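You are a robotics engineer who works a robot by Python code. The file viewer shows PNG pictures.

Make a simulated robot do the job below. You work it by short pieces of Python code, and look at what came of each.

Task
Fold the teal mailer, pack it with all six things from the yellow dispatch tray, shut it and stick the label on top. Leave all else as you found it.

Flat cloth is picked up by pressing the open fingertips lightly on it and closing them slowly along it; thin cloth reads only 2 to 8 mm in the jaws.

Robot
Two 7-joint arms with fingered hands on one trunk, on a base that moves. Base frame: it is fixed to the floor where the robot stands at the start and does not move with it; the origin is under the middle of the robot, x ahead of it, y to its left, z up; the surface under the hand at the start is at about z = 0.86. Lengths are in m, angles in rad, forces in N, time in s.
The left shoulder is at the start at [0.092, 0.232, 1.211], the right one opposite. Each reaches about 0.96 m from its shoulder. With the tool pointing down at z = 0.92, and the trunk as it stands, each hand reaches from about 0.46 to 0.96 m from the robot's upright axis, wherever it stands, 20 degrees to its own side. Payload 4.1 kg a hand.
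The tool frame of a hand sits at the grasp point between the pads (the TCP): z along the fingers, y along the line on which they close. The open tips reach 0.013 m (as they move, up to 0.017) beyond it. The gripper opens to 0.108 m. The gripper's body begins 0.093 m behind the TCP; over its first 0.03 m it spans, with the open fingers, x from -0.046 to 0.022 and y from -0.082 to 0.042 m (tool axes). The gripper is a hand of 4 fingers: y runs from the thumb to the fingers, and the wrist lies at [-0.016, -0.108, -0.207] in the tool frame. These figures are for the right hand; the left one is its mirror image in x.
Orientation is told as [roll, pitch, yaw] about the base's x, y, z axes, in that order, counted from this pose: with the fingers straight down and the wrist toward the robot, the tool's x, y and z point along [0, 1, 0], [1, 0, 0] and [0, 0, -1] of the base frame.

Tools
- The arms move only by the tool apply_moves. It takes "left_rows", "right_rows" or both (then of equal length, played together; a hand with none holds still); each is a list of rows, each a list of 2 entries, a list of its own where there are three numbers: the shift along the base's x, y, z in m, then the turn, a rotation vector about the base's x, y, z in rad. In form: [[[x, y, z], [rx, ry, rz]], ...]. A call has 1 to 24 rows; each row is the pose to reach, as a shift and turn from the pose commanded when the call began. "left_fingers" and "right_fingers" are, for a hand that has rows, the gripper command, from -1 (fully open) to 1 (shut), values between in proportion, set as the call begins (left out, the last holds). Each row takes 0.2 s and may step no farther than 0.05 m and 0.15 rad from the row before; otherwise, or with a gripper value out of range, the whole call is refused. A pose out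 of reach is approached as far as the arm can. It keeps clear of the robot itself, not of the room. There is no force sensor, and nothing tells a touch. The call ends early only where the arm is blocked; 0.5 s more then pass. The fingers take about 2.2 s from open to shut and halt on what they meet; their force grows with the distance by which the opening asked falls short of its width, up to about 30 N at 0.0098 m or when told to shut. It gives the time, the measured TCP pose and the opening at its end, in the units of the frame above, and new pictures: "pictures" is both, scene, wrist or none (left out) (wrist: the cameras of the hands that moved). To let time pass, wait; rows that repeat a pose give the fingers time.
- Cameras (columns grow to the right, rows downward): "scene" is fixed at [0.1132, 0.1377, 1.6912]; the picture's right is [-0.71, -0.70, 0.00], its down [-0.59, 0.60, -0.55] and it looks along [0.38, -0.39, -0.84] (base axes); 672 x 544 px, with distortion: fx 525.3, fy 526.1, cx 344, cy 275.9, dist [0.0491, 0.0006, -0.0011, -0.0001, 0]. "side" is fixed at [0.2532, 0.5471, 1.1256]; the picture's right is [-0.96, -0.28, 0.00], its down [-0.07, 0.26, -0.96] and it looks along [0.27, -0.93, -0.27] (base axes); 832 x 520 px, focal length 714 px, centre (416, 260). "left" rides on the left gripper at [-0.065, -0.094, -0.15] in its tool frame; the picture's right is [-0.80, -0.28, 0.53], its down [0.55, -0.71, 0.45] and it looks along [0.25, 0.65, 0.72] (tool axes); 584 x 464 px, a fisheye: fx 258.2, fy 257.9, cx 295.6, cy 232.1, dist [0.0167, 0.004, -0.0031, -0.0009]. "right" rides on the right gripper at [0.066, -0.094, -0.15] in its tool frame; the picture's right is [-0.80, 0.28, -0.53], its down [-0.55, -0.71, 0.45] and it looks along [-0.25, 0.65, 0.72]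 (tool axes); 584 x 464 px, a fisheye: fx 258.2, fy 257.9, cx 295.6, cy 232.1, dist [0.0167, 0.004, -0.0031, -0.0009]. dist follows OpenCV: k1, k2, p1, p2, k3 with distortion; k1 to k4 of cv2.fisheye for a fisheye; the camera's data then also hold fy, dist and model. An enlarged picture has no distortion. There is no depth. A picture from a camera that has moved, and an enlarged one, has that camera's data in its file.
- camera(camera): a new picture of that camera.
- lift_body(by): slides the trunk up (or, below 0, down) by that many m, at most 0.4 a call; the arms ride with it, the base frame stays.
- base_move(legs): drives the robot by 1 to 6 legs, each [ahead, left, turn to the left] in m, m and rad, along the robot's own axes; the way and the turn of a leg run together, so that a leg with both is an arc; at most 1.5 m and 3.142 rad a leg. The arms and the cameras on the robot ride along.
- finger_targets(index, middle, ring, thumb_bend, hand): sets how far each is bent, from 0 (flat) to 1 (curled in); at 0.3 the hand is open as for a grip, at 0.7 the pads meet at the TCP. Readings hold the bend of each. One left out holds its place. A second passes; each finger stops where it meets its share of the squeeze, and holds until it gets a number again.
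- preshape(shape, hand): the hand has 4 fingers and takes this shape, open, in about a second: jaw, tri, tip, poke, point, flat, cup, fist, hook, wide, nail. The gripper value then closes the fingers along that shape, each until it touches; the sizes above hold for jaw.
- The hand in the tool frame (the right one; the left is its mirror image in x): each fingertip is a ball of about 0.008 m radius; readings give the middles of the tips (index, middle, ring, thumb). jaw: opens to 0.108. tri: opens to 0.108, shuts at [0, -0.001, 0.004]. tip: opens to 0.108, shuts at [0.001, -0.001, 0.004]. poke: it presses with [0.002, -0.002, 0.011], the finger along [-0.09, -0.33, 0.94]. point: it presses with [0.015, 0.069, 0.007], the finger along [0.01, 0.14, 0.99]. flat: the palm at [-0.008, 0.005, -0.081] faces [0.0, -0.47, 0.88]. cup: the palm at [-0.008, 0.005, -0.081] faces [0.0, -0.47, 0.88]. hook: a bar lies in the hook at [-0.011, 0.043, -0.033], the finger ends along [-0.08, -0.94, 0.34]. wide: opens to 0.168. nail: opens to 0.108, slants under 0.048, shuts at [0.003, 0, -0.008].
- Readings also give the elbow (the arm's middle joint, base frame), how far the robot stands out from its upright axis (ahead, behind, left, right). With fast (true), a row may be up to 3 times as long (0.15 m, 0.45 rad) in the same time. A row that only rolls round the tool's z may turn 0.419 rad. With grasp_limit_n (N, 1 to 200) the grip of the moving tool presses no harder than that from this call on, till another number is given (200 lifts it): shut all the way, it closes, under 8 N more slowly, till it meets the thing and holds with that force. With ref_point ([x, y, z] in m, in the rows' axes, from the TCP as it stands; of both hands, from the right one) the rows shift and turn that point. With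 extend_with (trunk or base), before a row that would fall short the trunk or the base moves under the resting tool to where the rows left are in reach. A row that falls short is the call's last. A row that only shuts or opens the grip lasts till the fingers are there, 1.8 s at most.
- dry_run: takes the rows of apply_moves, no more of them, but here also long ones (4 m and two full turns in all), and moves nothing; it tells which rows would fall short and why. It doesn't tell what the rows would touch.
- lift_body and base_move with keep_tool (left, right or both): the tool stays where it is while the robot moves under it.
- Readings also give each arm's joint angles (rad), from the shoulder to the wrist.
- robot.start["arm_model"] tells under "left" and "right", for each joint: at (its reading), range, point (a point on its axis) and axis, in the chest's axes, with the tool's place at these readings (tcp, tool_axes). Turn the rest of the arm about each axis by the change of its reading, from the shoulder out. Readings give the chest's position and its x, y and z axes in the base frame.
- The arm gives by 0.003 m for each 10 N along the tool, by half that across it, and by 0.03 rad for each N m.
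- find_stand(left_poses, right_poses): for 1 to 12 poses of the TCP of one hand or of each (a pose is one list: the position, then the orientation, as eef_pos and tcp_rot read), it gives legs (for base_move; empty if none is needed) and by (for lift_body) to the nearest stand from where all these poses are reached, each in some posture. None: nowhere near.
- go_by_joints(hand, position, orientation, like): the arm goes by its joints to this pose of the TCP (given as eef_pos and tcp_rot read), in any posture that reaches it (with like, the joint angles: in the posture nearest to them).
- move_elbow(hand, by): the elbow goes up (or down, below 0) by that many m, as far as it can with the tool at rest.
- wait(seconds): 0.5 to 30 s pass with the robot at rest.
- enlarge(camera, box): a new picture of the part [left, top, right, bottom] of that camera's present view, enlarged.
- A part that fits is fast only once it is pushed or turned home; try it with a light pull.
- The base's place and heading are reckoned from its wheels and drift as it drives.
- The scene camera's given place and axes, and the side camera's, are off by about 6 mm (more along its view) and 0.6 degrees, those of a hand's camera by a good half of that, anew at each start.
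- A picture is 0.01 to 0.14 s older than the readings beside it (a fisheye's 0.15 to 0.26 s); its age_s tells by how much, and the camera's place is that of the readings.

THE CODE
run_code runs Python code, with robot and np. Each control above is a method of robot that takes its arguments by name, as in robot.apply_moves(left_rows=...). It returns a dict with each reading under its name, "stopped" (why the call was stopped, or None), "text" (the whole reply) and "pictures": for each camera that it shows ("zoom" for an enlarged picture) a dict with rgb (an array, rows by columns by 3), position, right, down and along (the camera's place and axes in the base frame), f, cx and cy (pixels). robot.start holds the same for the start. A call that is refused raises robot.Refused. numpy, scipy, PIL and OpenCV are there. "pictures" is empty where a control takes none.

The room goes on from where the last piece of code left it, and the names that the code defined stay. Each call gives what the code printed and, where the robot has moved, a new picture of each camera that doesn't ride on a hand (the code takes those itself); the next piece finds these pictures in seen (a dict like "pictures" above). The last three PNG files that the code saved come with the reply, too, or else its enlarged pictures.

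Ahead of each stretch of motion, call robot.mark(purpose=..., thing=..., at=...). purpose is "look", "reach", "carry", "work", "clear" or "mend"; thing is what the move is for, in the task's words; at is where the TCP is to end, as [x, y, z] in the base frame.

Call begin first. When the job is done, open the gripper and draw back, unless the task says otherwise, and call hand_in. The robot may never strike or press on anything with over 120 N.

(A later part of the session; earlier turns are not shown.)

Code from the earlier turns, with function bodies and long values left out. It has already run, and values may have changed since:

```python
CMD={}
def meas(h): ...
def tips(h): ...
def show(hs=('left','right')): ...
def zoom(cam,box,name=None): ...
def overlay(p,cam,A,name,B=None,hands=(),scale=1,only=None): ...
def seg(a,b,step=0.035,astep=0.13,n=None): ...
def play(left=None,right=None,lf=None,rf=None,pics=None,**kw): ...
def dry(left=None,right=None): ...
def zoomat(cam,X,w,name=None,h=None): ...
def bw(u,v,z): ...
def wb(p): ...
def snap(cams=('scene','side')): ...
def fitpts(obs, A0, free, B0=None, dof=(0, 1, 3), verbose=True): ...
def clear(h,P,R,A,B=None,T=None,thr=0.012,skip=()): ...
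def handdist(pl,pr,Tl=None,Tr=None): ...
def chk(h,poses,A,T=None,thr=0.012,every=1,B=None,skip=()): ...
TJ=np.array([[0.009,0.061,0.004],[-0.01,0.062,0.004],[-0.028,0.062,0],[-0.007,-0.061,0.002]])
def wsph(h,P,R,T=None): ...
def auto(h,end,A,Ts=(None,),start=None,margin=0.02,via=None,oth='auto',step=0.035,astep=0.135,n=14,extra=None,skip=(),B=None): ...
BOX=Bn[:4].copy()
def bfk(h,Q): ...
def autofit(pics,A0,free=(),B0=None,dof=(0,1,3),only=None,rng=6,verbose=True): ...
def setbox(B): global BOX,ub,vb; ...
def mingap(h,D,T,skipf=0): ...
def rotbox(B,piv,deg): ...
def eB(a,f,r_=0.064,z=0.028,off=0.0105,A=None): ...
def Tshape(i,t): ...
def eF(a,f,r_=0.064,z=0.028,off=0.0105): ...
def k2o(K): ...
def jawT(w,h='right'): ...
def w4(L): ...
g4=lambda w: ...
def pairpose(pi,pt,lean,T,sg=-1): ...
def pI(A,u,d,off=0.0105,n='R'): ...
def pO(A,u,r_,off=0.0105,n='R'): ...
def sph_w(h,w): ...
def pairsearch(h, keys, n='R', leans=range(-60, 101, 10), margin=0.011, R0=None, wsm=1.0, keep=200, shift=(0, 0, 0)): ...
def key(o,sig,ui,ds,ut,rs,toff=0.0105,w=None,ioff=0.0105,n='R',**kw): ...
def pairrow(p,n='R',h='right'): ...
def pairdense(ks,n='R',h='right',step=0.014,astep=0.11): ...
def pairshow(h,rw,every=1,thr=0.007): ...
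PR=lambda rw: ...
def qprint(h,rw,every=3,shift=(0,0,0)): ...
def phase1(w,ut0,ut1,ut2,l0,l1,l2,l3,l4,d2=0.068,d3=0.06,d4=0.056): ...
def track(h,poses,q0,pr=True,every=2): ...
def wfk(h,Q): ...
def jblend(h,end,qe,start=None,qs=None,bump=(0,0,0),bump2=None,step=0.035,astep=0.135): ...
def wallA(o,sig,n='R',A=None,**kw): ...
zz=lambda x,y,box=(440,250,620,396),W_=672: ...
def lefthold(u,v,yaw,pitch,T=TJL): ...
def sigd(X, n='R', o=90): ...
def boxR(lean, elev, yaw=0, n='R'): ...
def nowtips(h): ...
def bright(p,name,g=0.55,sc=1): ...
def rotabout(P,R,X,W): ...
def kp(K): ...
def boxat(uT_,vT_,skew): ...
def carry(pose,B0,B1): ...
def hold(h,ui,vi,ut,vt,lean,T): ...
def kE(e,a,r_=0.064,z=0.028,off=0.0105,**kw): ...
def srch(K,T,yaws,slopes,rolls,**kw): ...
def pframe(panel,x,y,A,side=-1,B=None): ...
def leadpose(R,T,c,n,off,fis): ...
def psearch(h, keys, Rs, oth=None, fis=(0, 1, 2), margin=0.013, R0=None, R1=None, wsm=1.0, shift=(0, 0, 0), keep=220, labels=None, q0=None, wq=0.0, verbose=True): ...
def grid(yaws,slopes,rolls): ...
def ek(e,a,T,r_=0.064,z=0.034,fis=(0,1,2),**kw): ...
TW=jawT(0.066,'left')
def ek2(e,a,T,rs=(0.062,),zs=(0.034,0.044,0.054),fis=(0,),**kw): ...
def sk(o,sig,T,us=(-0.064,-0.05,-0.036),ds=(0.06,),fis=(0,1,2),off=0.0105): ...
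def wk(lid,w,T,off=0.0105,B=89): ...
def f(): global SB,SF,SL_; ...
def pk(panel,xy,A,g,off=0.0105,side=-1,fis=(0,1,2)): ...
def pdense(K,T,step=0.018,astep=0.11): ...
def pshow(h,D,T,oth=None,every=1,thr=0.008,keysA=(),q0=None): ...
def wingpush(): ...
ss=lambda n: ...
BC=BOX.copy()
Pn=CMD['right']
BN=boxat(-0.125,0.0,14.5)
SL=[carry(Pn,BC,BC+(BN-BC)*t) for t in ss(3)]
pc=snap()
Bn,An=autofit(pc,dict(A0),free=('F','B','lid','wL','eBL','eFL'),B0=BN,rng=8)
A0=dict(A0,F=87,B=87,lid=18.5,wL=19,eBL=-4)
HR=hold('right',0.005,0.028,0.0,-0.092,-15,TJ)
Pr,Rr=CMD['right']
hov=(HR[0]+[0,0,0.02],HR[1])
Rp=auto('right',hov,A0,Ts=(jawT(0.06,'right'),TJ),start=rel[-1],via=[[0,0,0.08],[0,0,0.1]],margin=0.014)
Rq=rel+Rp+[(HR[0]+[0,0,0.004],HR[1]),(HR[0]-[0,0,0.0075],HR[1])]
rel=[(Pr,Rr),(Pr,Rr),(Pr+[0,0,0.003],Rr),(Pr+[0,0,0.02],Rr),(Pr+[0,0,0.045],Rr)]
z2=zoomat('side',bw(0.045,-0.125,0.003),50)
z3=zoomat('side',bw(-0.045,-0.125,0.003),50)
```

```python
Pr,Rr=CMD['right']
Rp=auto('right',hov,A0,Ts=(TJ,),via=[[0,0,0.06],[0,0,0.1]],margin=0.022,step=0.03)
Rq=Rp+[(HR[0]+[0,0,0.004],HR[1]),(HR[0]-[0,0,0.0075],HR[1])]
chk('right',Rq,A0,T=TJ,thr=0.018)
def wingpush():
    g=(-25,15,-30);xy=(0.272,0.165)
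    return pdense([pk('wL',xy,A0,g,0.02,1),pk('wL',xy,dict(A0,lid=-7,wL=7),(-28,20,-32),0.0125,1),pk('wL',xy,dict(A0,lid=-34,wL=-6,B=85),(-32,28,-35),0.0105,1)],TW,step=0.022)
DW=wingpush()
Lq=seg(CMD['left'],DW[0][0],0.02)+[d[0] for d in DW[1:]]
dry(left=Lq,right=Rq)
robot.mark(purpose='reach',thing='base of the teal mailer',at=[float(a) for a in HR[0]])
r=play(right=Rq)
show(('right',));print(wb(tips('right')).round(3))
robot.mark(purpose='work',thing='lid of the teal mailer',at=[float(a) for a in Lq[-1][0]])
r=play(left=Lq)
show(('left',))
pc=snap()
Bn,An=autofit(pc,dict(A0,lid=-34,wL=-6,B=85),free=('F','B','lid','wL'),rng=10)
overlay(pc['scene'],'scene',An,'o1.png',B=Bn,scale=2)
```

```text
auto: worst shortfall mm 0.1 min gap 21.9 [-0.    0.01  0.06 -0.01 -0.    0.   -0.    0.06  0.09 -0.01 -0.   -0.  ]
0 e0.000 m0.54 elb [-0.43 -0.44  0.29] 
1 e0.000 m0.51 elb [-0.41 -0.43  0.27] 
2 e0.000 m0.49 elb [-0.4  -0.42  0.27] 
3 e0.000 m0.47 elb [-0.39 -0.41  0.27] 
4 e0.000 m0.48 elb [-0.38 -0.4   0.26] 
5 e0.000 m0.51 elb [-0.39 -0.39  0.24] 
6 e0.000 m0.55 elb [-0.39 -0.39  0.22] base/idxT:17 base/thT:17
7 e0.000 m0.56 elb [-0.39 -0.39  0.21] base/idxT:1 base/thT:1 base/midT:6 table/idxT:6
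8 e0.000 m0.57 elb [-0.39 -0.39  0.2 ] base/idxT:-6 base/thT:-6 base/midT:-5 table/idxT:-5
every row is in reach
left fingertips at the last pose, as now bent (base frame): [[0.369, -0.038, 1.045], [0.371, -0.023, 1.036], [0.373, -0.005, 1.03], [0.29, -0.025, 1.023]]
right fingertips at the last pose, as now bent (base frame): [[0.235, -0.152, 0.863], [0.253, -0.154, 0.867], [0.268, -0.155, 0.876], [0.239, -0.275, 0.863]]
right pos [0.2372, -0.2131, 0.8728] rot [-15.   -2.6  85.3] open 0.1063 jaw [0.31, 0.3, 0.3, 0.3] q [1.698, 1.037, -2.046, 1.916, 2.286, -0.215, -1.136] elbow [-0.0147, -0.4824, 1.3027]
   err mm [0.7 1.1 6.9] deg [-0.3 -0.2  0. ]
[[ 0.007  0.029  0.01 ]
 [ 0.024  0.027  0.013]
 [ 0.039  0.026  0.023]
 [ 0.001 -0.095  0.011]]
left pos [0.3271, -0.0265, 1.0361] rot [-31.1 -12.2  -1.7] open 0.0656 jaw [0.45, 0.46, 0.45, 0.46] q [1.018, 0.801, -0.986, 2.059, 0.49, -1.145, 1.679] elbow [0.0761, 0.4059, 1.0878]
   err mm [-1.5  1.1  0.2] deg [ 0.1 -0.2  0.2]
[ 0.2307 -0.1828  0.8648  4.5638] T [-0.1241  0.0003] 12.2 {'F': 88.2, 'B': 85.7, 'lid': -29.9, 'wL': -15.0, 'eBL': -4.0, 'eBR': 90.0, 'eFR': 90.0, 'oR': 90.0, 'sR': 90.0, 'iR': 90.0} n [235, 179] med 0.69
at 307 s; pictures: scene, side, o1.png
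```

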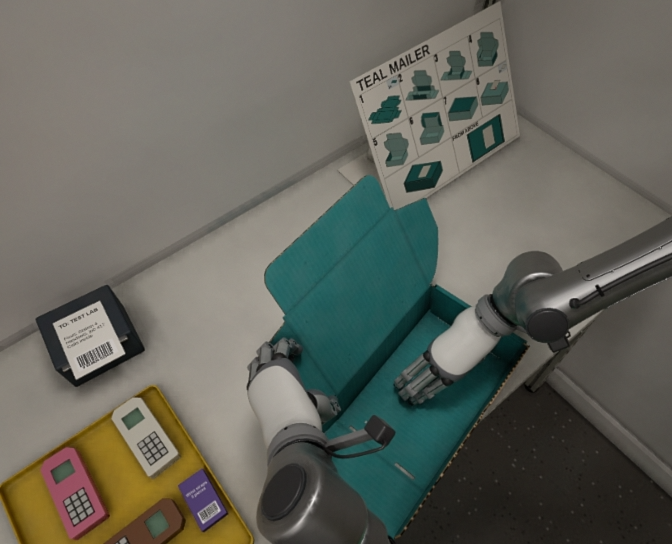

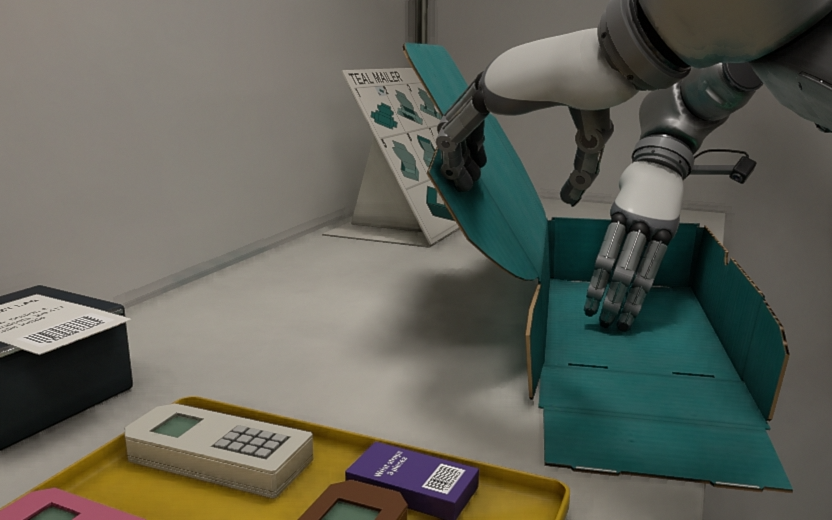

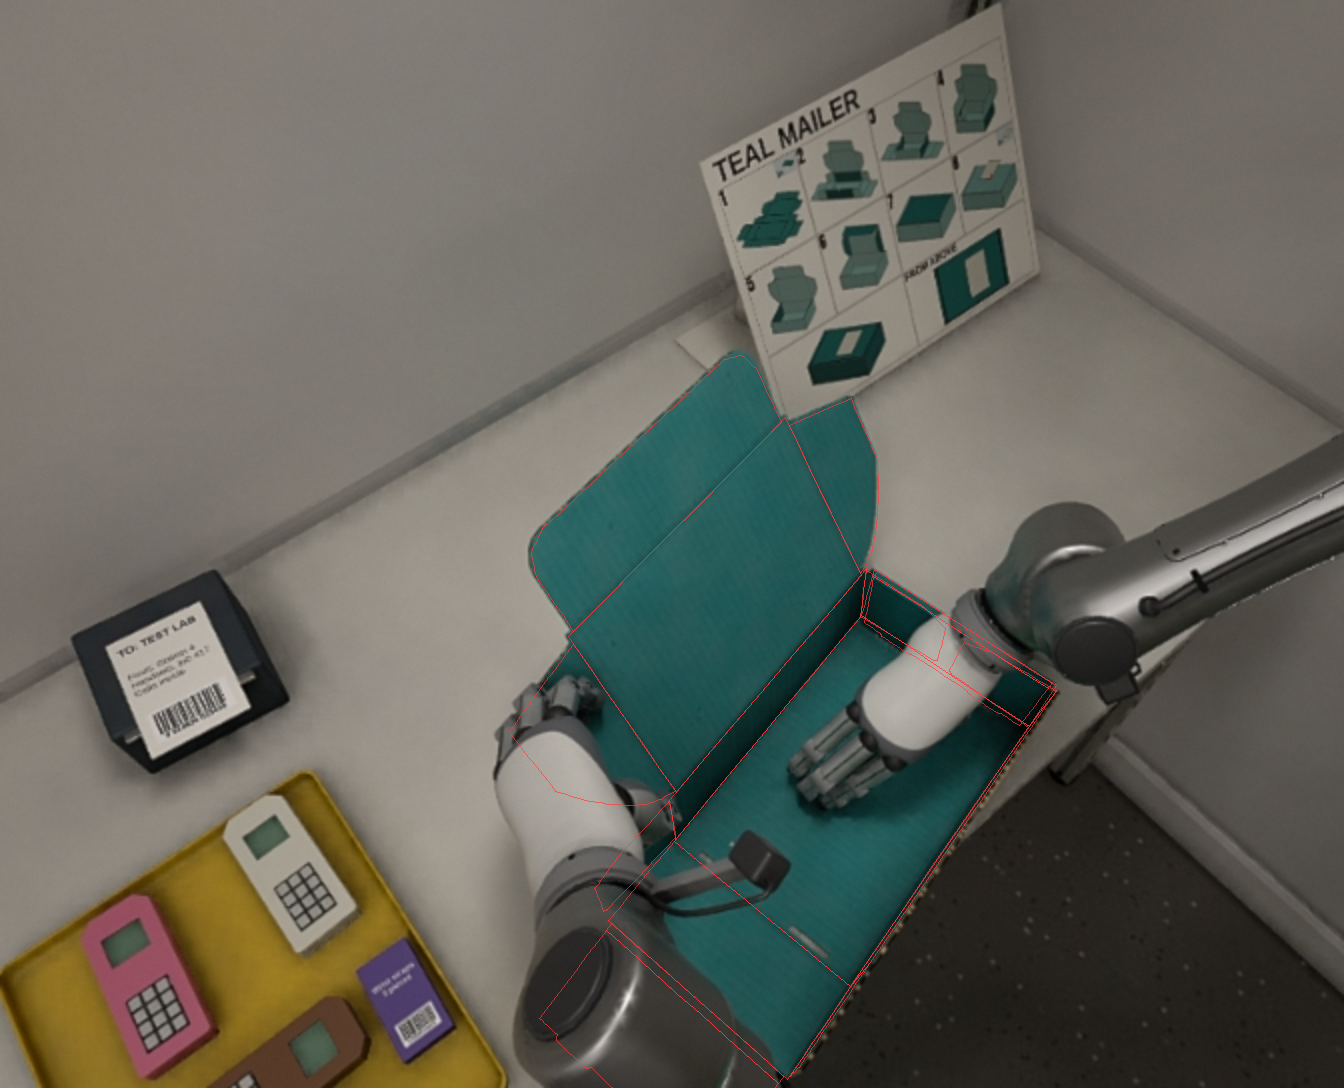

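```python
setbox(Bn);A0=dict(A0,F=87,B=86,lid=-10,wL=-5,eBL=-4);OTH=wsph('right',*meas('right'))
def ekk(e,a,g,z=0.044,r_=0.062,off=0.0105,**kw):
    s=1 if e[1]=='B' else -1
    return pk(e,(s*(0.085+z),0.131+r_),dict(A0,**{e:a},**kw),g,off)
KB_=[ekk('eBL',-4,(-44,36,-40),off=0.024,z=0.042),ekk('eBL',-4,(-44,36,-40),z=0.042),ekk('eBL',25,(-42,36,-40),z=0.042,B=89),ekk('eBL',55,(-40,36,-40),z=0.042,B=89),ekk('eBL',90,(-38,36,-40),z=0.042,B=88),ekk('eBL',125,(-30,35,-38)),ekk('eBL',150,(-21,33,-34)),ekk('eBL',171,(-13,29,-32)),
     ekk('eBL',148,(-16,30,-30)),ekk('eBL',115,(-18,30,-30)),ekk('eBL',78,(-18,30,-30),off=0.014)]
DB=pdense(KB_,TW)
pshow('left',DB,TW,OTH,keysA=('eBL',))
xy=(0.272,0.165)
Dr=pdense([pk('wL',xy,dict(A0,lid=-34,wL=-6,B=85),(-32,28,-35),0.0105,1),pk('wL',(0.272,0.172),dict(A0,lid=-12,wL=-3),(-35,28,-37),0.016,1)],TW,step=0.022)
La=auto('left',DB[0][0],A0,Ts=(TW,),start=Dr[-1][0],via=[[0,0.08,0],[0.02,0.08,0.02]],margin=0.018,step=0.03)
Lq=[d[0] for d in Dr[1:]]+La
for P,R in Lq: print(wb(P+TW@R.T)[[0,2,3]].round(3).tolist(),clear('left',P,R,A0,T=TW,thr=0.016))
dry(left=Lq+[d[0] for d in DB[1:]])
```

```text
0 [-4] [0.116 0.19  0.044] e0.000 m0.51 dq0.32  
1 [-4] [0.102 0.191 0.045] e0.000 m0.46 dq0.04 eBL/idx3:1 eBL/idx2:1 eBL/idxT:3 
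2 [10] [0.085 0.193 0.047] e0.000 m0.41 dq0.06 eBL/idxT:2 eBL/idx3:4 eBL/idx2:4 
3 [25] [0.069 0.191 0.047] e0.000 m0.36 dq0.05 eBL/idxT:2 eBL/idx3:5 eBL/idx2:7 
4 [40] [0.054 0.184 0.047] e0.000 m0.32 dq0.06 eBL/idxT:3 eBL/idx3:6 
5 [55] [0.041 0.174 0.047] e0.000 m0.29 dq0.06 eBL/idxT:3 eBL/idx3:7 
6 [72] [0.03  0.159 0.048] e0.000 m0.28 dq0.06 eBL/idxT:2 eBL/idx3:8 
7 [90] [0.024 0.141 0.049] e0.000 m0.29 dq0.06 eBL/idxT:3 eBL/idx3:8 
8 [108] [0.025 0.122 0.051] e0.000 m0.31 dq0.09 eBL/idxT:3 eBL/idx3:8 
9 [125] [0.031 0.103 0.052] e0.000 m0.36 dq0.08 eBL/idxT:3 eBL/idx3:7 
10 [138] [0.038 0.092 0.052] e0.000 m0.41 dq0.09 eBL/idxT:3 eBL/idx3:7 
11 [150] [0.048 0.082 0.051] e0.000 m0.48 dq0.09 eBL/idxT:3 eBL/idx3:7 eBL/mid3:7 
12 [160] [0.057 0.076 0.051] e0.000 m0.47 dq0.11 eBL/idxT:3 eBL/mid2:4 eBL/mid3:4 
13 [171] [0.068 0.071 0.05 ] e0.000 m0.48 dq0.12 B/mid3:6 B/mid2:6 eBL/mid3:1 eBL/mid2:1 eBL/idxT:2 oth0.030
14 [160] [0.056 0.076 0.051] e0.000 m0.47 dq0.08 eBL/idxT:2 eBL/mid2:5 eBL/mid3:5 
15 [148] [0.046 0.084 0.051] e0.000 m0.46 dq0.06 eBL/idxT:3 eBL/idx3:7 
16 [132] [0.035 0.097 0.052] e0.000 m0.46 dq0.06 eBL/idxT:2 eBL/idx3:8 
17 [115] [0.027 0.114 0.053] e0.000 m0.41 dq0.06 F/th2:7 eFL/th1:4 eFL/th2:4 eBL/idxT:3 eBL/idx3:8 
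18 [103] [0.025 0.128 0.053] e0.000 m0.38 dq0.03 eFL/th2:2 eFL/th1:3 eFL/th3:6 eBL/idxT:4 
19 [90] [0.026 0.143 0.053] e0.000 m0.35 dq0.03 eFL/th2:3 eFL/th1:5 eFL/th3:7 eBL/idxT:5 
20 [78] [0.03  0.157 0.052] e0.000 m0.33 dq0.03 eFL/th2:7 eBL/idxT:6 
auto: worst shortfall mm 0.2 min gap 12.7 [-0.07  0.07  0.01  0.   -0.    0.01  0.03  0.03  0.   -0.   -0.    0.  ]
[[0.132, 0.134, 0.194], [0.14, 0.167, 0.179], [0.056, 0.156, 0.173]] wL/idx2:-7 wL/idx3:-4 wL/idxT:5 lid/idxT:11 lid/idx3:13 lid/idx2:16
[[0.116, 0.137, 0.202], [0.124, 0.17, 0.186], [0.04, 0.159, 0.18]] wL/midT:-8 wL/mid2:-6 wL/mid3:-6 lid/idxT:8 lid/idx3:14
[[0.098, 0.139, 0.206], [0.107, 0.172, 0.19], [0.022, 0.162, 0.185]] wL/ring3:3 wL/ring2:3 wL/mid3:4
[[0.086, 0.162, 0.194], [0.094, 0.194, 0.178], [0.009, 0.185, 0.174]] wL/mid3:16 wL/mid2:16
[[0.079, 0.183, 0.176], [0.088, 0.216, 0.16], [0.003, 0.208, 0.157]] 
[[0.084, 0.198, 0.152], [0.093, 0.23, 0.136], [0.008, 0.224, 0.135]] 
[[0.097, 0.203, 0.127], [0.106, 0.236, 0.111], [0.021, 0.231, 0.111]] 
[[0.11, 0.202, 0.101], [0.12, 0.235, 0.085], [0.034, 0.232, 0.087]] 
[[0.119, 0.197, 0.073], [0.129, 0.229, 0.057], [0.044, 0.228, 0.061]] 
[[0.116, 0.19, 0.044], [0.126, 0.222, 0.029], [0.041, 0.224, 0.035]] eBL/idx3:15 eBL/idx2:15
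every row is in reach
left fingertips at the last pose, as now bent (base frame): [[0.249, -0.023, 0.913], [0.248, -0.007, 0.905], [0.247, 0.011, 0.901], [0.169, -0.024, 0.891]]
at 307 s; pictures: scene, side
```

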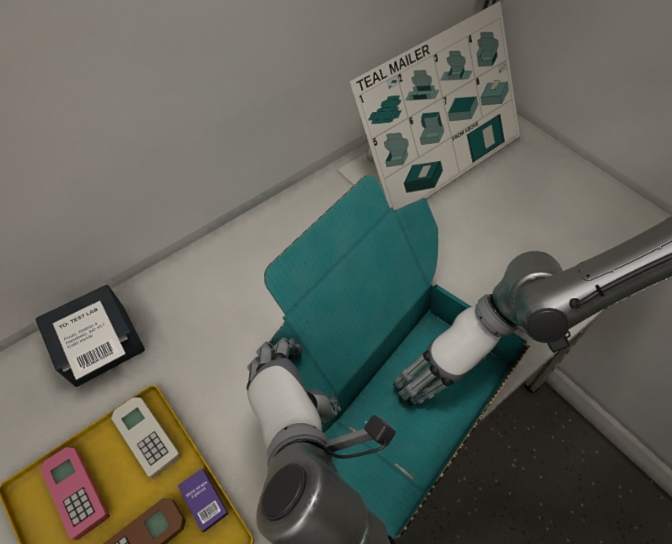

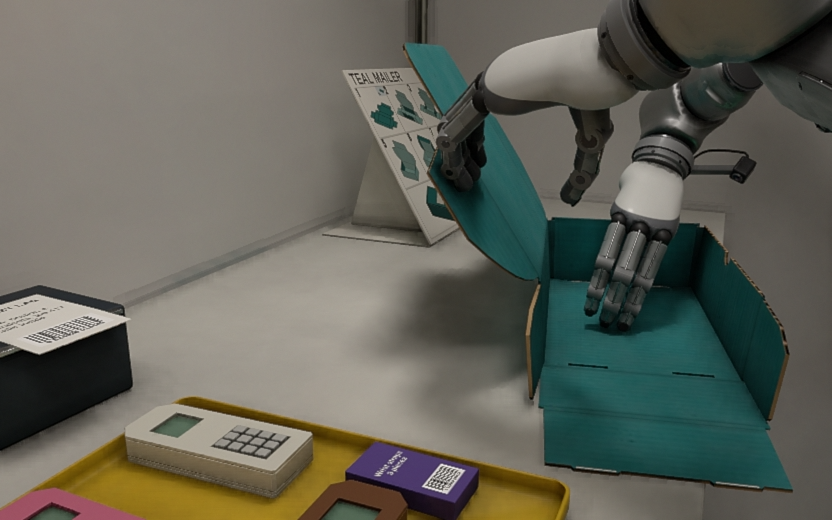

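```python
robot.mark(purpose='reach',thing='back left ear of the teal mailer',at=[float(a) for a in DB[0][0][0]])
r=play(left=Lq)
pc=snap()
Bn,An=autofit(pc,dict(A0),free=('F','B','lid','wL','eBL'),rng=10)
overlay(pc['side'],'side',An,'o1.png',B=Bn,scale=2,hands=('left',))
show(('left',))
```

```text
[ 0.2308 -0.1822  0.8648  4.6062] T [-0.124   0.0009] 12.3 {'F': 88.3, 'B': 84.9, 'lid': -4.2, 'wL': -1.7, 'eBL': -3.4, 'eBR': 90.0, 'eFR': 90.0, 'oR': 90.0, 'sR': 90.0, 'iR': 90.0} n [264, 181] med 0.74
left pos [0.2948, 0.033, 0.9025] rot [-31.7  -3.2 -11.3] open 0.0657 jaw [0.45, 0.46, 0.46, 0.46] q [0.805, 0.922, -1.023, 2.021, 0.641, -0.833, 1.449] elbow [0.0177, 0.4672, 1.0449]
   err mm [ 1.6 -0.6  0.9] deg [-0.4 -0.1 -0. ]
at 310 s; pictures: scene, side, o1.png
```

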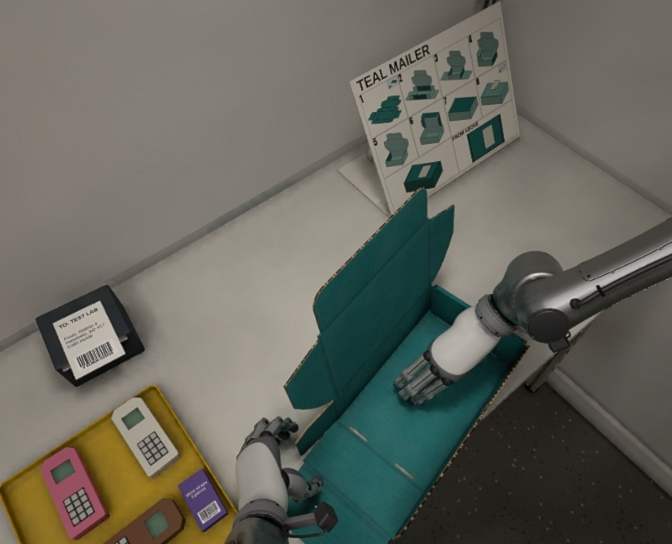

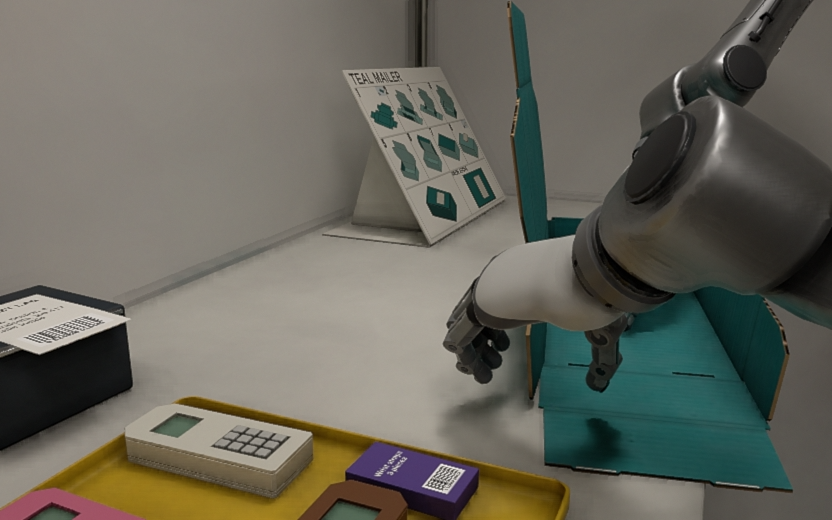

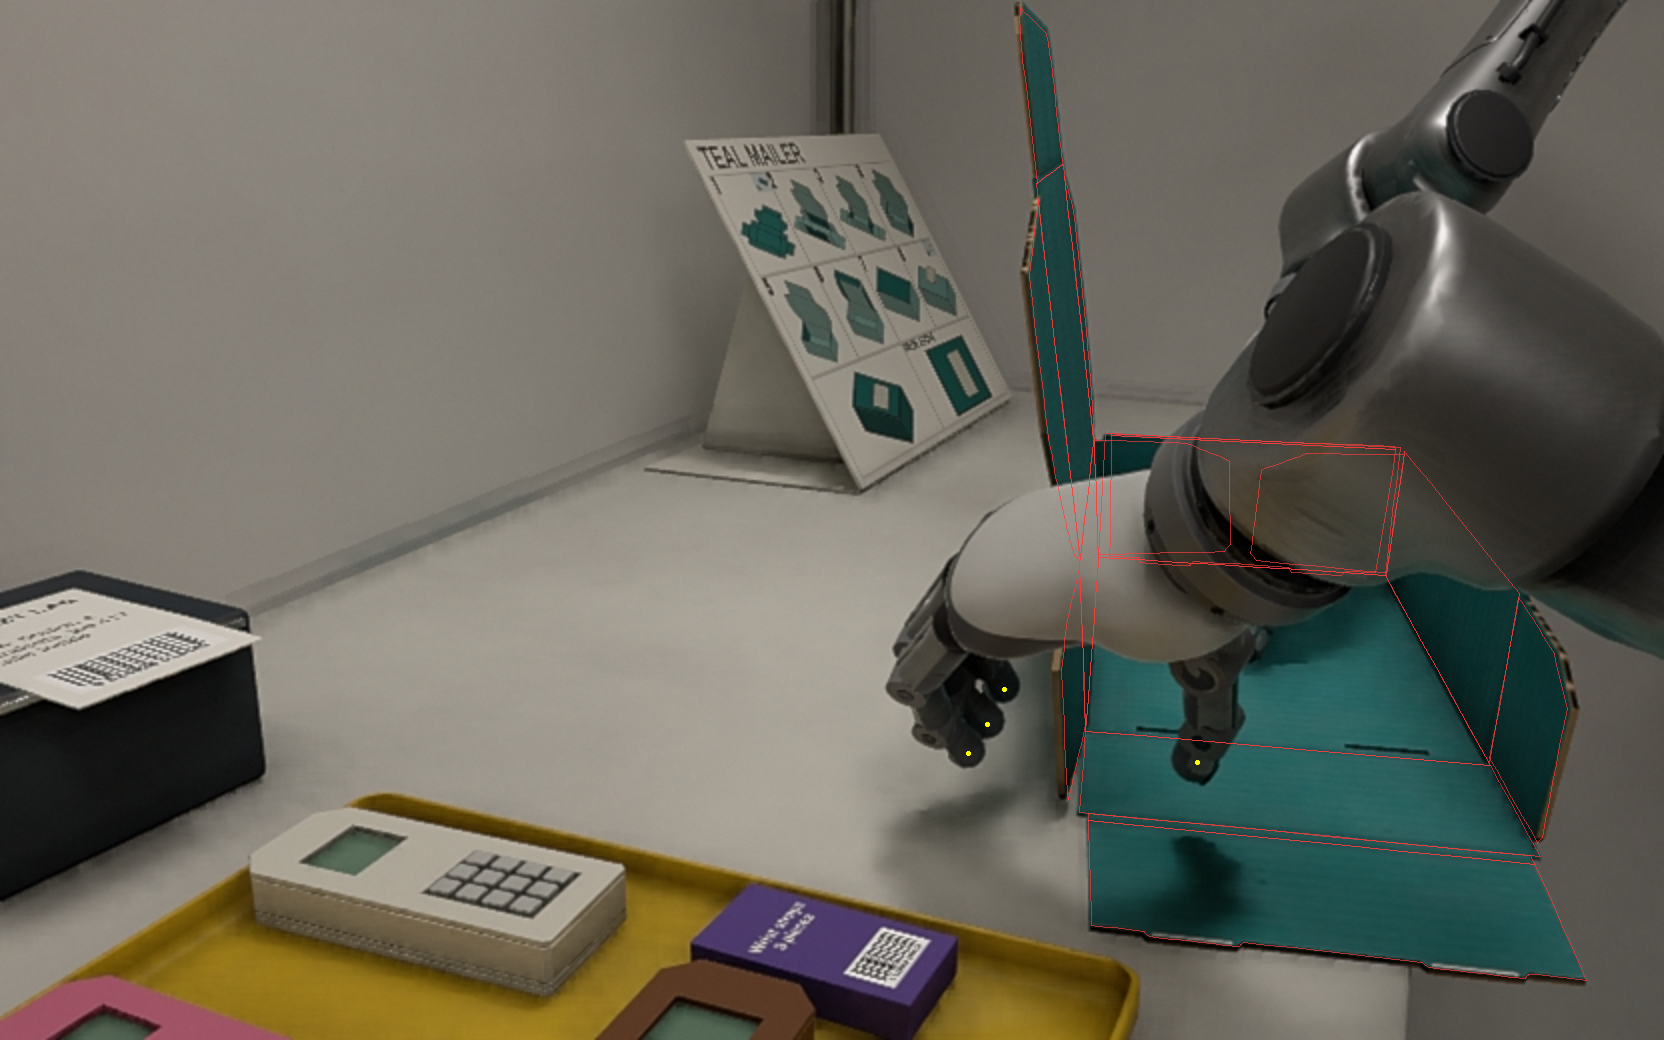

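```python
setbox(Bn);A0=dict(A0,F=87.5,B=85.5,lid=-4.5,wL=-2,eBL=-4)
KB_=[ekk('eBL',-4,(-44,36,-40),off=0.024,z=0.042),ekk('eBL',-4,(-44,36,-40),z=0.042),ekk('eBL',25,(-42,36,-40),z=0.042,B=89),ekk('eBL',55,(-40,36,-40),z=0.042,B=89),ekk('eBL',90,(-38,36,-40),z=0.042,B=88),ekk('eBL',125,(-30,35,-38)),ekk('eBL',150,(-21,33,-34)),ekk('eBL',170,(-13,29,-32))]
DB=pdense(KB_,TW);pshow('left',DB,TW,OTH,keysA=('eBL',),every=2,thr=0.01)
robot.mark(purpose='work',thing='back left ear of the teal mailer',at=[float(a) for a in DB[-1][0][0]])
r=play(left=[d[0] for d in DB[1:]])
show()
z1=zoomat('scene',bw(0.06,0.09,0.05),140);bright(z1,'z1.png')
z2=zoom('left',[150,60,430,340]);bright(z2,'z2.png')
z3=zoom('right',[150,40,430,320]);bright(z3,'z3.png')
```

```text
0 [-4] [0.116 0.19  0.044] e0.000 m0.50 dq0.10  
2 [10] [0.086 0.193 0.047] e0.000 m0.40 dq0.06 eBL/idxT:3 eBL/idx3:4 eBL/idx2:4 
4 [40] [0.054 0.184 0.047] e0.000 m0.31 dq0.06 eBL/idxT:2 eBL/idx3:6 eBL/idx2:9 
6 [72] [0.03  0.159 0.048] e0.000 m0.27 dq0.06 eBL/idxT:3 eBL/idx3:8 
8 [102] [0.024 0.128 0.05 ] e0.000 m0.29 dq0.06 eBL/idxT:3 eBL/idx3:8 
10 [125] [0.032 0.103 0.053] e0.000 m0.36 dq0.06 eBL/idxT:2 eBL/idx3:7 
12 [150] [0.048 0.082 0.052] e0.000 m0.47 dq0.09 eBL/idxT:3 eBL/idx3:7 eBL/mid3:7 
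14 [170] [0.067 0.071 0.05 ] e0.000 m0.47 dq0.12 B/mid3:7 B/mid2:7 eBL/mid3:2 eBL/mid2:2 eBL/idxT:3 oth0.031
left pos [0.2515, -0.1086, 0.9025] rot [-28.5 -12.5  15.1] open 0.0649 jaw [0.45, 0.46, 0.46, 0.46] q [0.843, 0.401, -1.196, 1.967, -0.037, -1.573, 1.963] elbow [0.0489, 0.289, 0.9597]
   err mm [ 0.4 -2.5  1.2] deg [-0.1 -0.3  0.1]
right pos [0.2372, -0.2131, 0.873] rot [-15.   -3.2  85.3] open 0.1012 jaw [0.33, 0.3, 0.3, 0.34] q [1.693, 1.044, -2.032, 1.92, 2.288, -0.22, -1.14] elbow [-0.0144, -0.4808, 1.3023]
   err mm [0.7 1.1 7.1] deg [ 0.3 -0.3 -0. ]
at 315 s; pictures: scene, side, z1.png, z2.png, z3.png
```

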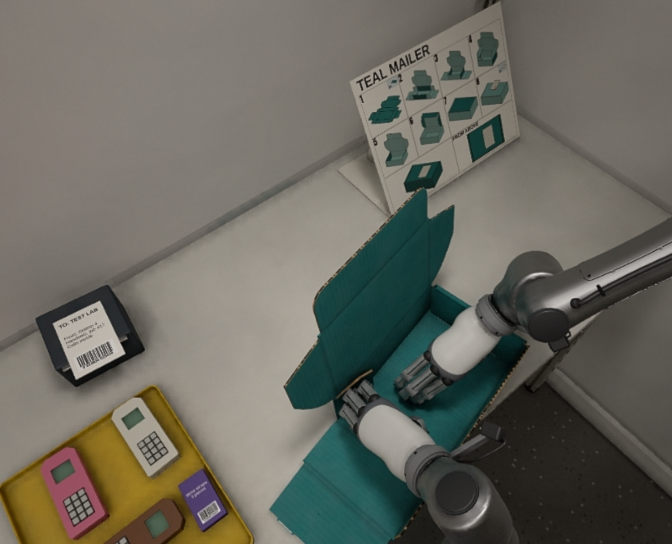

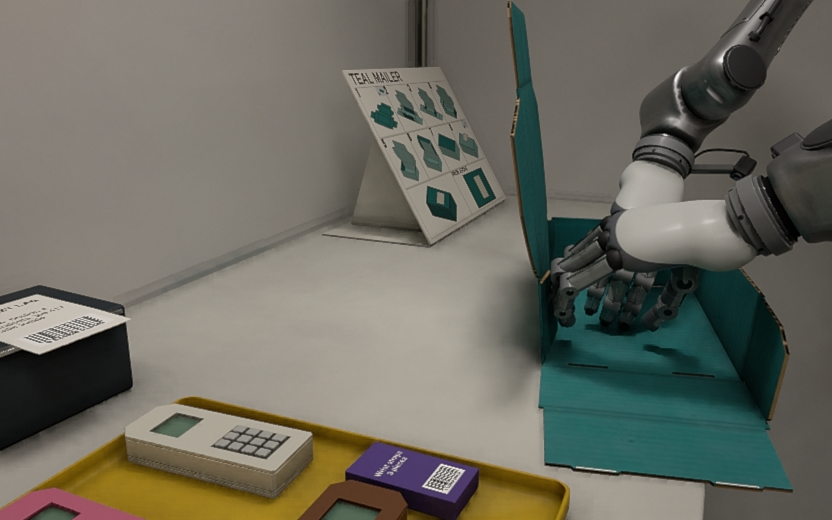

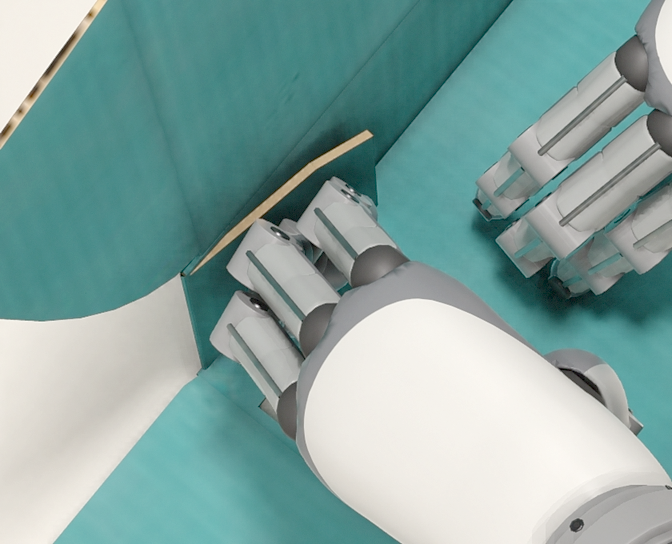

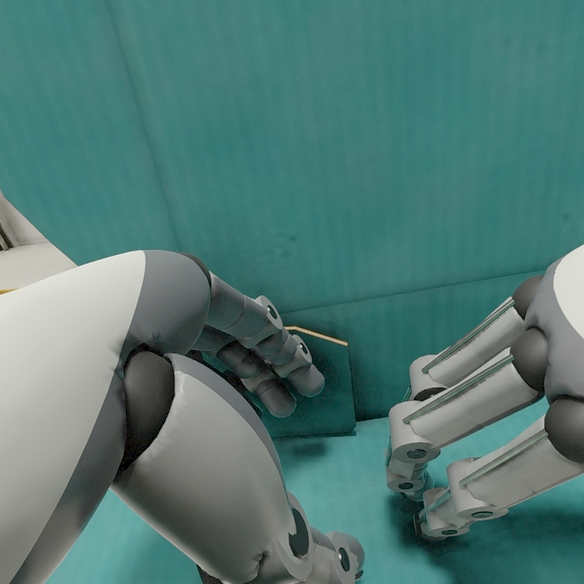

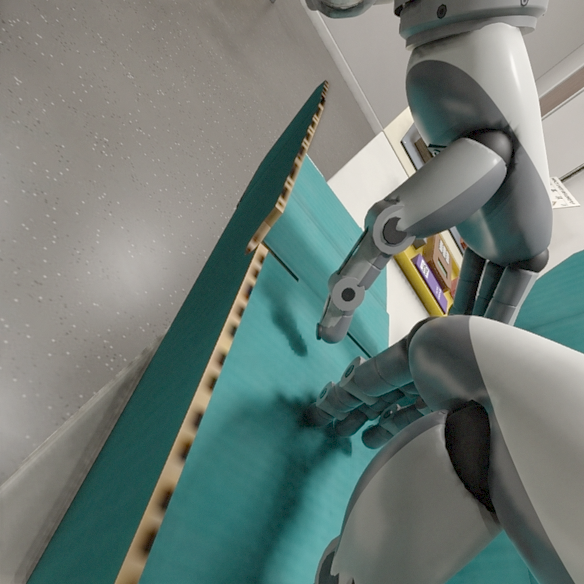

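```python
Bx,Ax=fitpts([(z1,'scene','eBL',3,(370,135)),(z1,'scene','eBL',4,(311,166)),(z1,'scene','eBL',5,(188,274))],dict(A0,eBL=170),['eBL'],dof=())
KBr=[ekk('eBL',170,(-13,29,-32)),ekk('eBL',148,(-21,33,-34)),ekk('eBL',118,(-31,35,-37)),ekk('eBL',80,(-36,35,-38),off=0.014)]
DBr=pdense(KBr,TW);pshow('left',DBr,TW,OTH,keysA=('eBL',),thr=0.012)
A0b=dict(A0,eBL=85)
def ekf(a,g,z=0.040,r_=0.062,off=0.0105,F=87.5): return ekk('eFL',a,g,z=z,r_=r_,off=off,eBL=85,F=F)
KF_=[ekf(0,(-8,27,-22),off=0.024),ekf(0,(-8,27,-22)),ekf(30,(-6,27,-22),F=90),ekf(60,(-6,27,-22),F=90),ekf(90,(-8,28,-23),F=89),ekf(125,(-10,28,-27),z=0.044),ekf(150,(-10,28,-30),z=0.044),ekf(171,(-10,28,-30),z=0.044,F=86)]
DF=pdense(KF_,TW);pshow('left',DF,TW,OTH,keysA=('eFL',),thr=0.01)
La=auto('left',DF[0][0],A0b,Ts=(TW,),start=DBr[-1][0],via=[[0,0.08,0.03],[0,0.06,0.05]],margin=0.018,step=0.03)
for P,R in La: print(wb(P+TW@R.T)[[0,2,3]].round(3).tolist(),clear('left',P,R,A0b,T=TW,thr=0.016))
dry(left=[d[0] for d in DBr[1:]]+La+[d[0] for d in DF[1:]])
```

```text
[ 0.2308 -0.1822  0.8648  4.6062  0.      0.    ] {'F': 87.5, 'B': 85.5, 'lid': -4.5, 'wL': -2.0, 'eBL': 172.6, 'eBR': 90.0, 'eFR': 90.0, 'oR': 90.0, 'sR': 90.0, 'iR': 90.0} [-0.6  0.1  0.2  0.6 -0.5  0.9]
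0 [170] [0.067 0.071 0.05 ] e0.000 m0.48 dq0.44 B/mid3:7 B/mid2:7 B/mid1:11 eBL/mid3:2 eBL/mid2:2 eBL/idxT:3 lid/mid2:11 lid/mid1:11 oth0.031
1 [159] [0.056 0.076 0.051] e0.000 m0.48 dq0.08 eBL/idxT:3 eBL/mid2:5 eBL/mid3:5 
2 [148] [0.046 0.084 0.052] e0.000 m0.47 dq0.10 eBL/idxT:3 eBL/idx3:7 eBL/mid3:8 
3 [133] [0.036 0.096 0.052] e0.000 m0.41 dq0.11 eBL/idxT:2 eBL/idx3:7 eBL/idx2:11 
4 [118] [0.029 0.111 0.053] e0.000 m0.35 dq0.12 eBL/idxT:2 eBL/idx3:7 eBL/idx2:11 
5 [105] [0.026 0.125 0.053] e0.000 m0.31 dq0.08 eFL/th3:12 eFL/th2:12 eBL/idxT:4 eBL/idx3:9 
6 [93] [0.026 0.14  0.053] e0.000 m0.28 dq0.07 eBL/idxT:5 eBL/idx3:10 
7 [80] [0.03  0.155 0.053] e0.000 m0.27 dq0.07 eBL/idxT:6 eBL/idx3:11 
0 [0] [-0.11   0.192  0.043] e0.000 m0.15 dq1.02  
1 [0] [-0.097  0.192  0.044] e0.000 m0.16 dq0.04 eFL/mid3:1 eFL/mid2:1 eFL/idxT:3 
2 [15] [-0.08   0.192  0.045] e0.000 m0.19 dq0.04 eFL/idxT:3 eFL/mid2:6 eFL/mid3:6 
3 [30] [-0.063  0.189  0.045] e0.000 m0.23 dq0.05 eFL/idxT:3 eFL/idx3:7 
4 [45] [-0.048  0.181  0.045] e0.000 m0.26 dq0.05 eFL/idxT:2 eFL/idx3:7 
5 [60] [-0.036  0.17   0.045] e0.000 m0.30 dq0.05 eFL/idxT:3 eFL/idx3:7 
6 [75] [-0.028  0.156  0.045] e0.000 m0.34 dq0.05 eFL/idxT:3 eFL/idx3:6 eFL/idx2:9 
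7 [90] [-0.024  0.141  0.046] e0.000 m0.36 dq0.04 eFL/idxT:2 eFL/idx3:6 eFL/idx2:8 
8 [102] [-0.023  0.128  0.048] e0.000 m0.36 dq0.04 F/thT:8 eFL/idxT:3 eFL/idx3:5 eFL/idx2:7 
9 [113] [-0.025  0.115  0.049] e0.000 m0.35 dq0.04 eFL/idxT:3 eFL/idx3:5 eFL/idx2:6 
10 [125] [-0.03   0.103  0.051] e0.000 m0.34 dq0.04 eFL/idxT:2 eFL/idx3:4 eFL/idx2:4 
11 [138] [-0.037  0.092  0.051] e0.000 m0.33 dq0.04 eFL/idxT:3 eFL/idx2:3 eFL/idx3:3 
12 [150] [-0.047  0.082  0.05 ] e0.000 m0.31 dq0.04 eFL/idx2:0 eFL/idx3:1 eFL/idxT:2 
13 [160] [-0.057  0.076  0.05 ] e0.000 m0.29 dq0.03 eFL/idx2:-2 eFL/idx3:-1 eFL/idxT:3 
14 [171] [-0.068  0.071  0.05 ] e0.000 m0.28 dq0.03 F/idx2:1 F/ring1:2 F/idx1:3 eFL/idx2:-4 eFL/idx3:-2 eFL/ring1:2 
auto: worst shortfall mm 0.1 min gap 17.9 [ 0.05  0.08  0.04 -0.    0.   -0.01 -0.09  0.08  0.04 -0.   -0.    0.  ]
[[0.028, 0.183, 0.063], [0.034, 0.217, 0.049], [-0.05, 0.205, 0.05]] 
[[0.012, 0.208, 0.071], [0.017, 0.242, 0.057], [-0.067, 0.227, 0.056]] 
[[-0.012, 0.225, 0.075], [-0.008, 0.259, 0.062], [-0.091, 0.241, 0.059]] 
[[-0.04, 0.235, 0.076], [-0.037, 0.27, 0.064], [-0.119, 0.248, 0.058]] 
[[-0.069, 0.238, 0.074], [-0.067, 0.274, 0.063], [-0.148, 0.249, 0.054]] 
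[[-0.096, 0.233, 0.068], [-0.095, 0.269, 0.057], [-0.175, 0.24, 0.045]] 
[[-0.113, 0.216, 0.056], [-0.114, 0.252, 0.047], [-0.191, 0.219, 0.031]] 
[[-0.11, 0.192, 0.043], [-0.112, 0.228, 0.035], [-0.188, 0.193, 0.017]] eFL/mid3:12 eFL/mid2:12 eFL/idxT:16
left hand would fall short: row 10, 11, 12 (row 10: the arm would meet the robot's body; short by 0.022 m and 0.035 rad; another posture of the arm reaches the last pose; with extend_with the robot looks for a place from which the rows are in reach)
left fingertips at the last pose, as now bent (base frame): [[0.159, -0.117, 0.911], [0.156, -0.1, 0.902], [0.152, -0.082, 0.898], [0.08, -0.128, 0.886]]
at 317 s; pictures: scene, side
```

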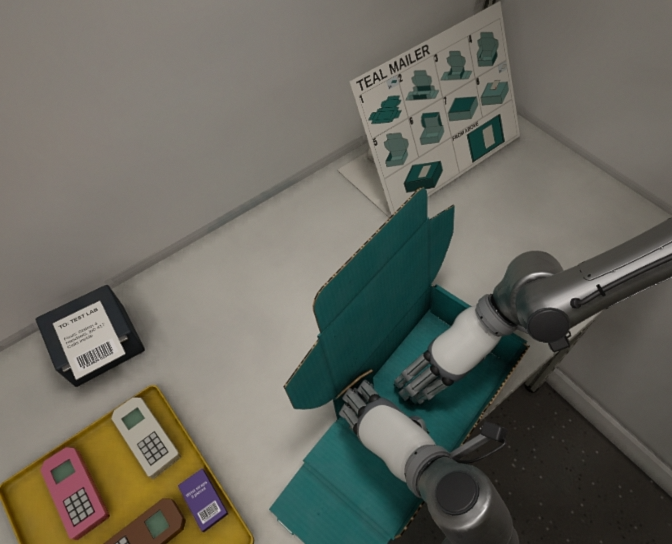

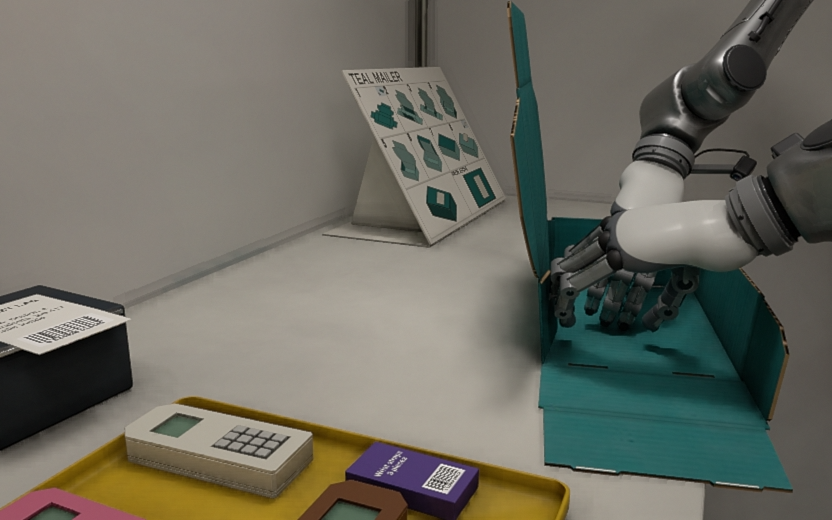

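```python
Rs,g=grid(range(-90,-24,8),range(10,61,8),range(-80,11,10))
SF=psearch('left',[ek2('eFL',a,TW,fis=(0,1,2),zs=(0.034,0.044,0.052),eBL=86) for a in(0,30,60,90,125,150,171)],Rs,OTH,labels=g,keep=600,R0=DBr[-1][0][1],wq=0.5)
dry(left=[(s['P'],s['R']) for s in SF])
```

```text
eFL0 [-26  10 -70] [-0.119  0.193] idx c0.0 m0.24 e0.000 fa0.188 [-0.3  0.3 -0.8  2.3 -0.6 -0.6  1.9] eFL/mid3:0 eFL/mid2:2 eFL/idxT:2 oL/ringT:5 oL/ring3:6 sL/ring3:8 sL/ringT:8 iL/ring3:7 iL/ring2:7
eFL30 [-26  10 -70] [-0.129  0.193] idx c0.0 m0.25 e0.000 fa0.162 [-0.2  0.3 -0.8  2.3 -0.5 -0.7  1.9] eFL/idxT:2 eFL/midT:6 eFL/mid3:9 oL/ringT:4 oL/ring3:8 sL/ringT:5 sL/ring3:7 iL/ring3:7 iL/ringT:8
eFL60 [-34  10 -70] [-0.137  0.193] idx c0.0 m0.26 e0.000 fa0.125 [-0.   0.4 -0.7  2.3 -0.3 -0.7  1.8] eFL/idxT:3 eFL/midT:8
eFL90 [-42  10 -70] [-0.129  0.193] idx c0.0 m0.33 e0.000 fa0.088 [ 0.1  0.4 -0.8  2.2 -0.1 -0.6  1.7] eFL/idxT:2 oL/ringT:6 oL/ring3:9
eFL125 [-50  10 -70] [-0.137  0.193] idx c0.0 m0.36 e0.000 fa0.070 [ 0.2  0.5 -0.8  2.2  0.  -0.6  1.7] eFL/idxT:3
eFL150 [-50  10 -70] [-0.137  0.193] idx c0.0 m0.36 e0.000 fa0.078 [ 0.2  0.4 -0.9  2.2 -0.  -0.6  1.7] eFL/idxT:3 eFL/idx3:8 eFL/midT:8
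eFL171 [-50  10 -70] [-0.137  0.193] idx c0.0 m0.34 e0.000 fa0.092 [ 0.2  0.4 -0.9  2.2 -0.1 -0.6  1.7] eFL/idxT:3 eFL/idx3:5 eFL/idx2:6
total 1.4
every row is in reach
left fingertips at the last pose, as now bent (base frame): [[0.16, -0.116, 0.918], [0.161, -0.11, 0.9], [0.164, -0.1, 0.885], [0.08, -0.109, 0.895]]
at 319 s; pictures: scene, side
```

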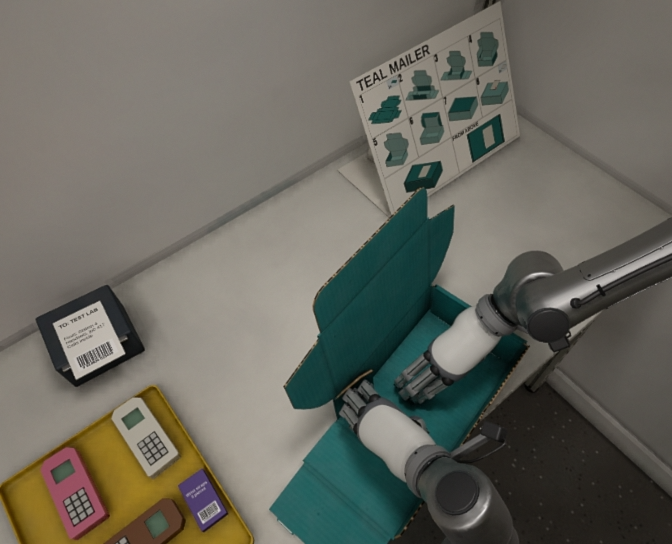

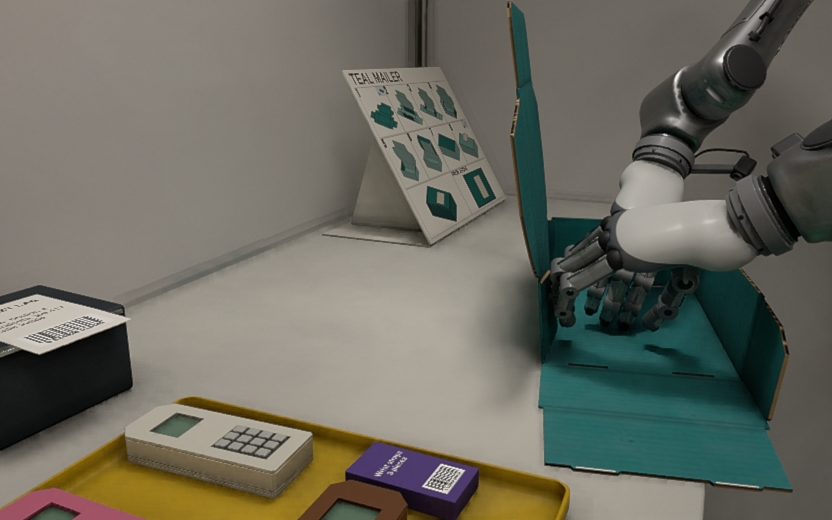

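```python
KF_=[ekf(0,(-27,13,-58),off=0.024,z=0.048),ekf(0,(-27,13,-58),z=0.048),ekf(30,(-28,13,-58),F=90,z=0.048),ekf(60,(-34,13,-60),F=90,z=0.049),ekf(90,(-42,13,-62),F=89,z=0.05),ekf(125,(-47,13,-64),z=0.05),ekf(150,(-50,13,-65),z=0.05),ekf(171,(-50,13,-65),z=0.05,F=86)]
DF=pdense(KF_,TW);pshow('left',DF,TW,OTH,keysA=('eFL',),thr=0.012)
La=auto('left',DF[0][0],A0b,Ts=(TW,),start=DBr[-1][0],via=[[0,0.08,0.03],[0,0.06,0.05]],margin=0.018,step=0.03)
for P,R in La: print(wb(P+TW@R.T)[[0,2,3]].round(3).tolist(),clear('left',P,R,A0b,T=TW,thr=0.016))
dry(left=[d[0] for d in DBr[1:]]+La);dry(left=La+[d[0] for d in DF[1:]])
```

```text
0 [0] [-0.112  0.181  0.067] e0.000 m0.10 dq0.98 eFL/mid3:9 eFL/mid2:9 
1 [0] [-0.099  0.181  0.068] e0.000 m0.11 dq0.04 eFL/mid3:-4 eFL/mid2:-4 eFL/ring3:2 
2 [10] [-0.086  0.193  0.053] e0.000 m0.15 dq0.08 eFL/mid3:2 eFL/idxT:3 eFL/midT:3 sL/ringT:11 iL/ringT:11 
3 [20] [-0.074  0.192  0.053] e0.000 m0.16 dq0.04 eFL/idxT:2 eFL/midT:4 eFL/mid3:5 sL/ringT:12 iL/ringT:12 
4 [30] [-0.063  0.189  0.053] e0.000 m0.18 dq0.04 eFL/idxT:3 eFL/midT:6 eFL/mid3:8 oL/ringT:11 sL/ringT:11 iL/ringT:12 
5 [45] [-0.048  0.181  0.053] e0.000 m0.20 dq0.10 eFL/idxT:2 eFL/midT:8 eFL/idx3:10 oL/ringT:11 
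6 [60] [-0.036  0.17   0.054] e0.000 m0.23 dq0.09 eFL/idxT:2 eFL/midT:10 eFL/idx3:11 oL/ringT:12 
7 [75] [-0.028  0.156  0.054] e0.000 m0.25 dq0.11 eFL/idxT:3 eFL/midT:11 eFL/idx3:11 
8 [90] [-0.024  0.141  0.056] e0.000 m0.28 dq0.10 eFL/idxT:2 eFL/idx3:11 eFL/midT:12 
9 [108] [-0.024  0.122  0.056] e0.000 m0.30 dq0.05 F/thT:9 eFL/idxT:3 eFL/thT:9 eFL/idx3:11 eBL/mid3:12 eBL/mid2:12 
10 [125] [-0.03   0.103  0.057] e0.000 m0.32 dq0.04 eFL/idxT:3 eFL/idx3:10 eFL/midT:11 
11 [138] [-0.037  0.092  0.057] e0.000 m0.32 dq0.02 eFL/idxT:3 eFL/idx3:9 eFL/midT:11 
12 [150] [-0.047  0.082  0.056] e0.000 m0.32 dq0.02 eFL/idxT:3 eFL/idx3:8 eFL/midT:10 
13 [160] [-0.057  0.076  0.056] e0.000 m0.31 dq0.03 eFL/idxT:2 eFL/idx3:6 eFL/midT:8 
14 [171] [-0.068  0.071  0.056] e0.000 m0.30 dq0.03 eFL/idxT:3 eFL/idx3:5 eFL/idx2:6 
auto: worst shortfall mm 0.3 min gap 17.7 [ 0.06  0.09  0.01  0.   -0.   -0.01 -0.09  0.09  0.02 -0.   -0.    0.01]
[[0.028, 0.185, 0.059], [0.034, 0.217, 0.042], [-0.05, 0.206, 0.045]] 
[[0.011, 0.21, 0.066], [0.017, 0.241, 0.047], [-0.068, 0.227, 0.048]] 
[[-0.014, 0.226, 0.071], [-0.009, 0.257, 0.05], [-0.093, 0.24, 0.051]] 
[[-0.043, 0.234, 0.074], [-0.038, 0.264, 0.052], [-0.121, 0.244, 0.052]] 
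[[-0.072, 0.236, 0.076], [-0.068, 0.264, 0.053], [-0.15, 0.241, 0.053]] 
[[-0.099, 0.228, 0.076], [-0.096, 0.255, 0.051], [-0.177, 0.228, 0.051]] 
[[-0.116, 0.207, 0.073], [-0.114, 0.233, 0.046], [-0.193, 0.202, 0.046]] 
[[-0.112, 0.181, 0.067], [-0.11, 0.205, 0.039], [-0.189, 0.172, 0.039]] eFL/mid3:9 eFL/mid2:9 eFL/ring3:15
left hand would fall short: row 13 (row 13: joint 4, 7 at its end (1 is at the shoulder); short by 0.011 m and 0.017 rad; another posture of the arm reaches the last pose; with extend_with the robot looks for a place from which the rows are in reach)
left fingertips at the last pose, as now bent (base frame): [[0.105, -0.01, 0.927], [0.105, 0.0, 0.912], [0.105, 0.014, 0.899], [0.029, -0.026, 0.899]]
left hand would fall short: row 6 (row 6: joint 4, 7 at its end (1 is at the shoulder); short by 0.013 m and 0.035 rad; another posture of the arm reaches the last pose; with extend_with the robot looks for a place from which the rows are in reach)
left fingertips at the last pose, as now bent (base frame): [[0.159, -0.117, 0.916], [0.162, -0.108, 0.899], [0.164, -0.097, 0.885], [0.08, -0.105, 0.893]]
at 321 s; pictures: scene, side
```

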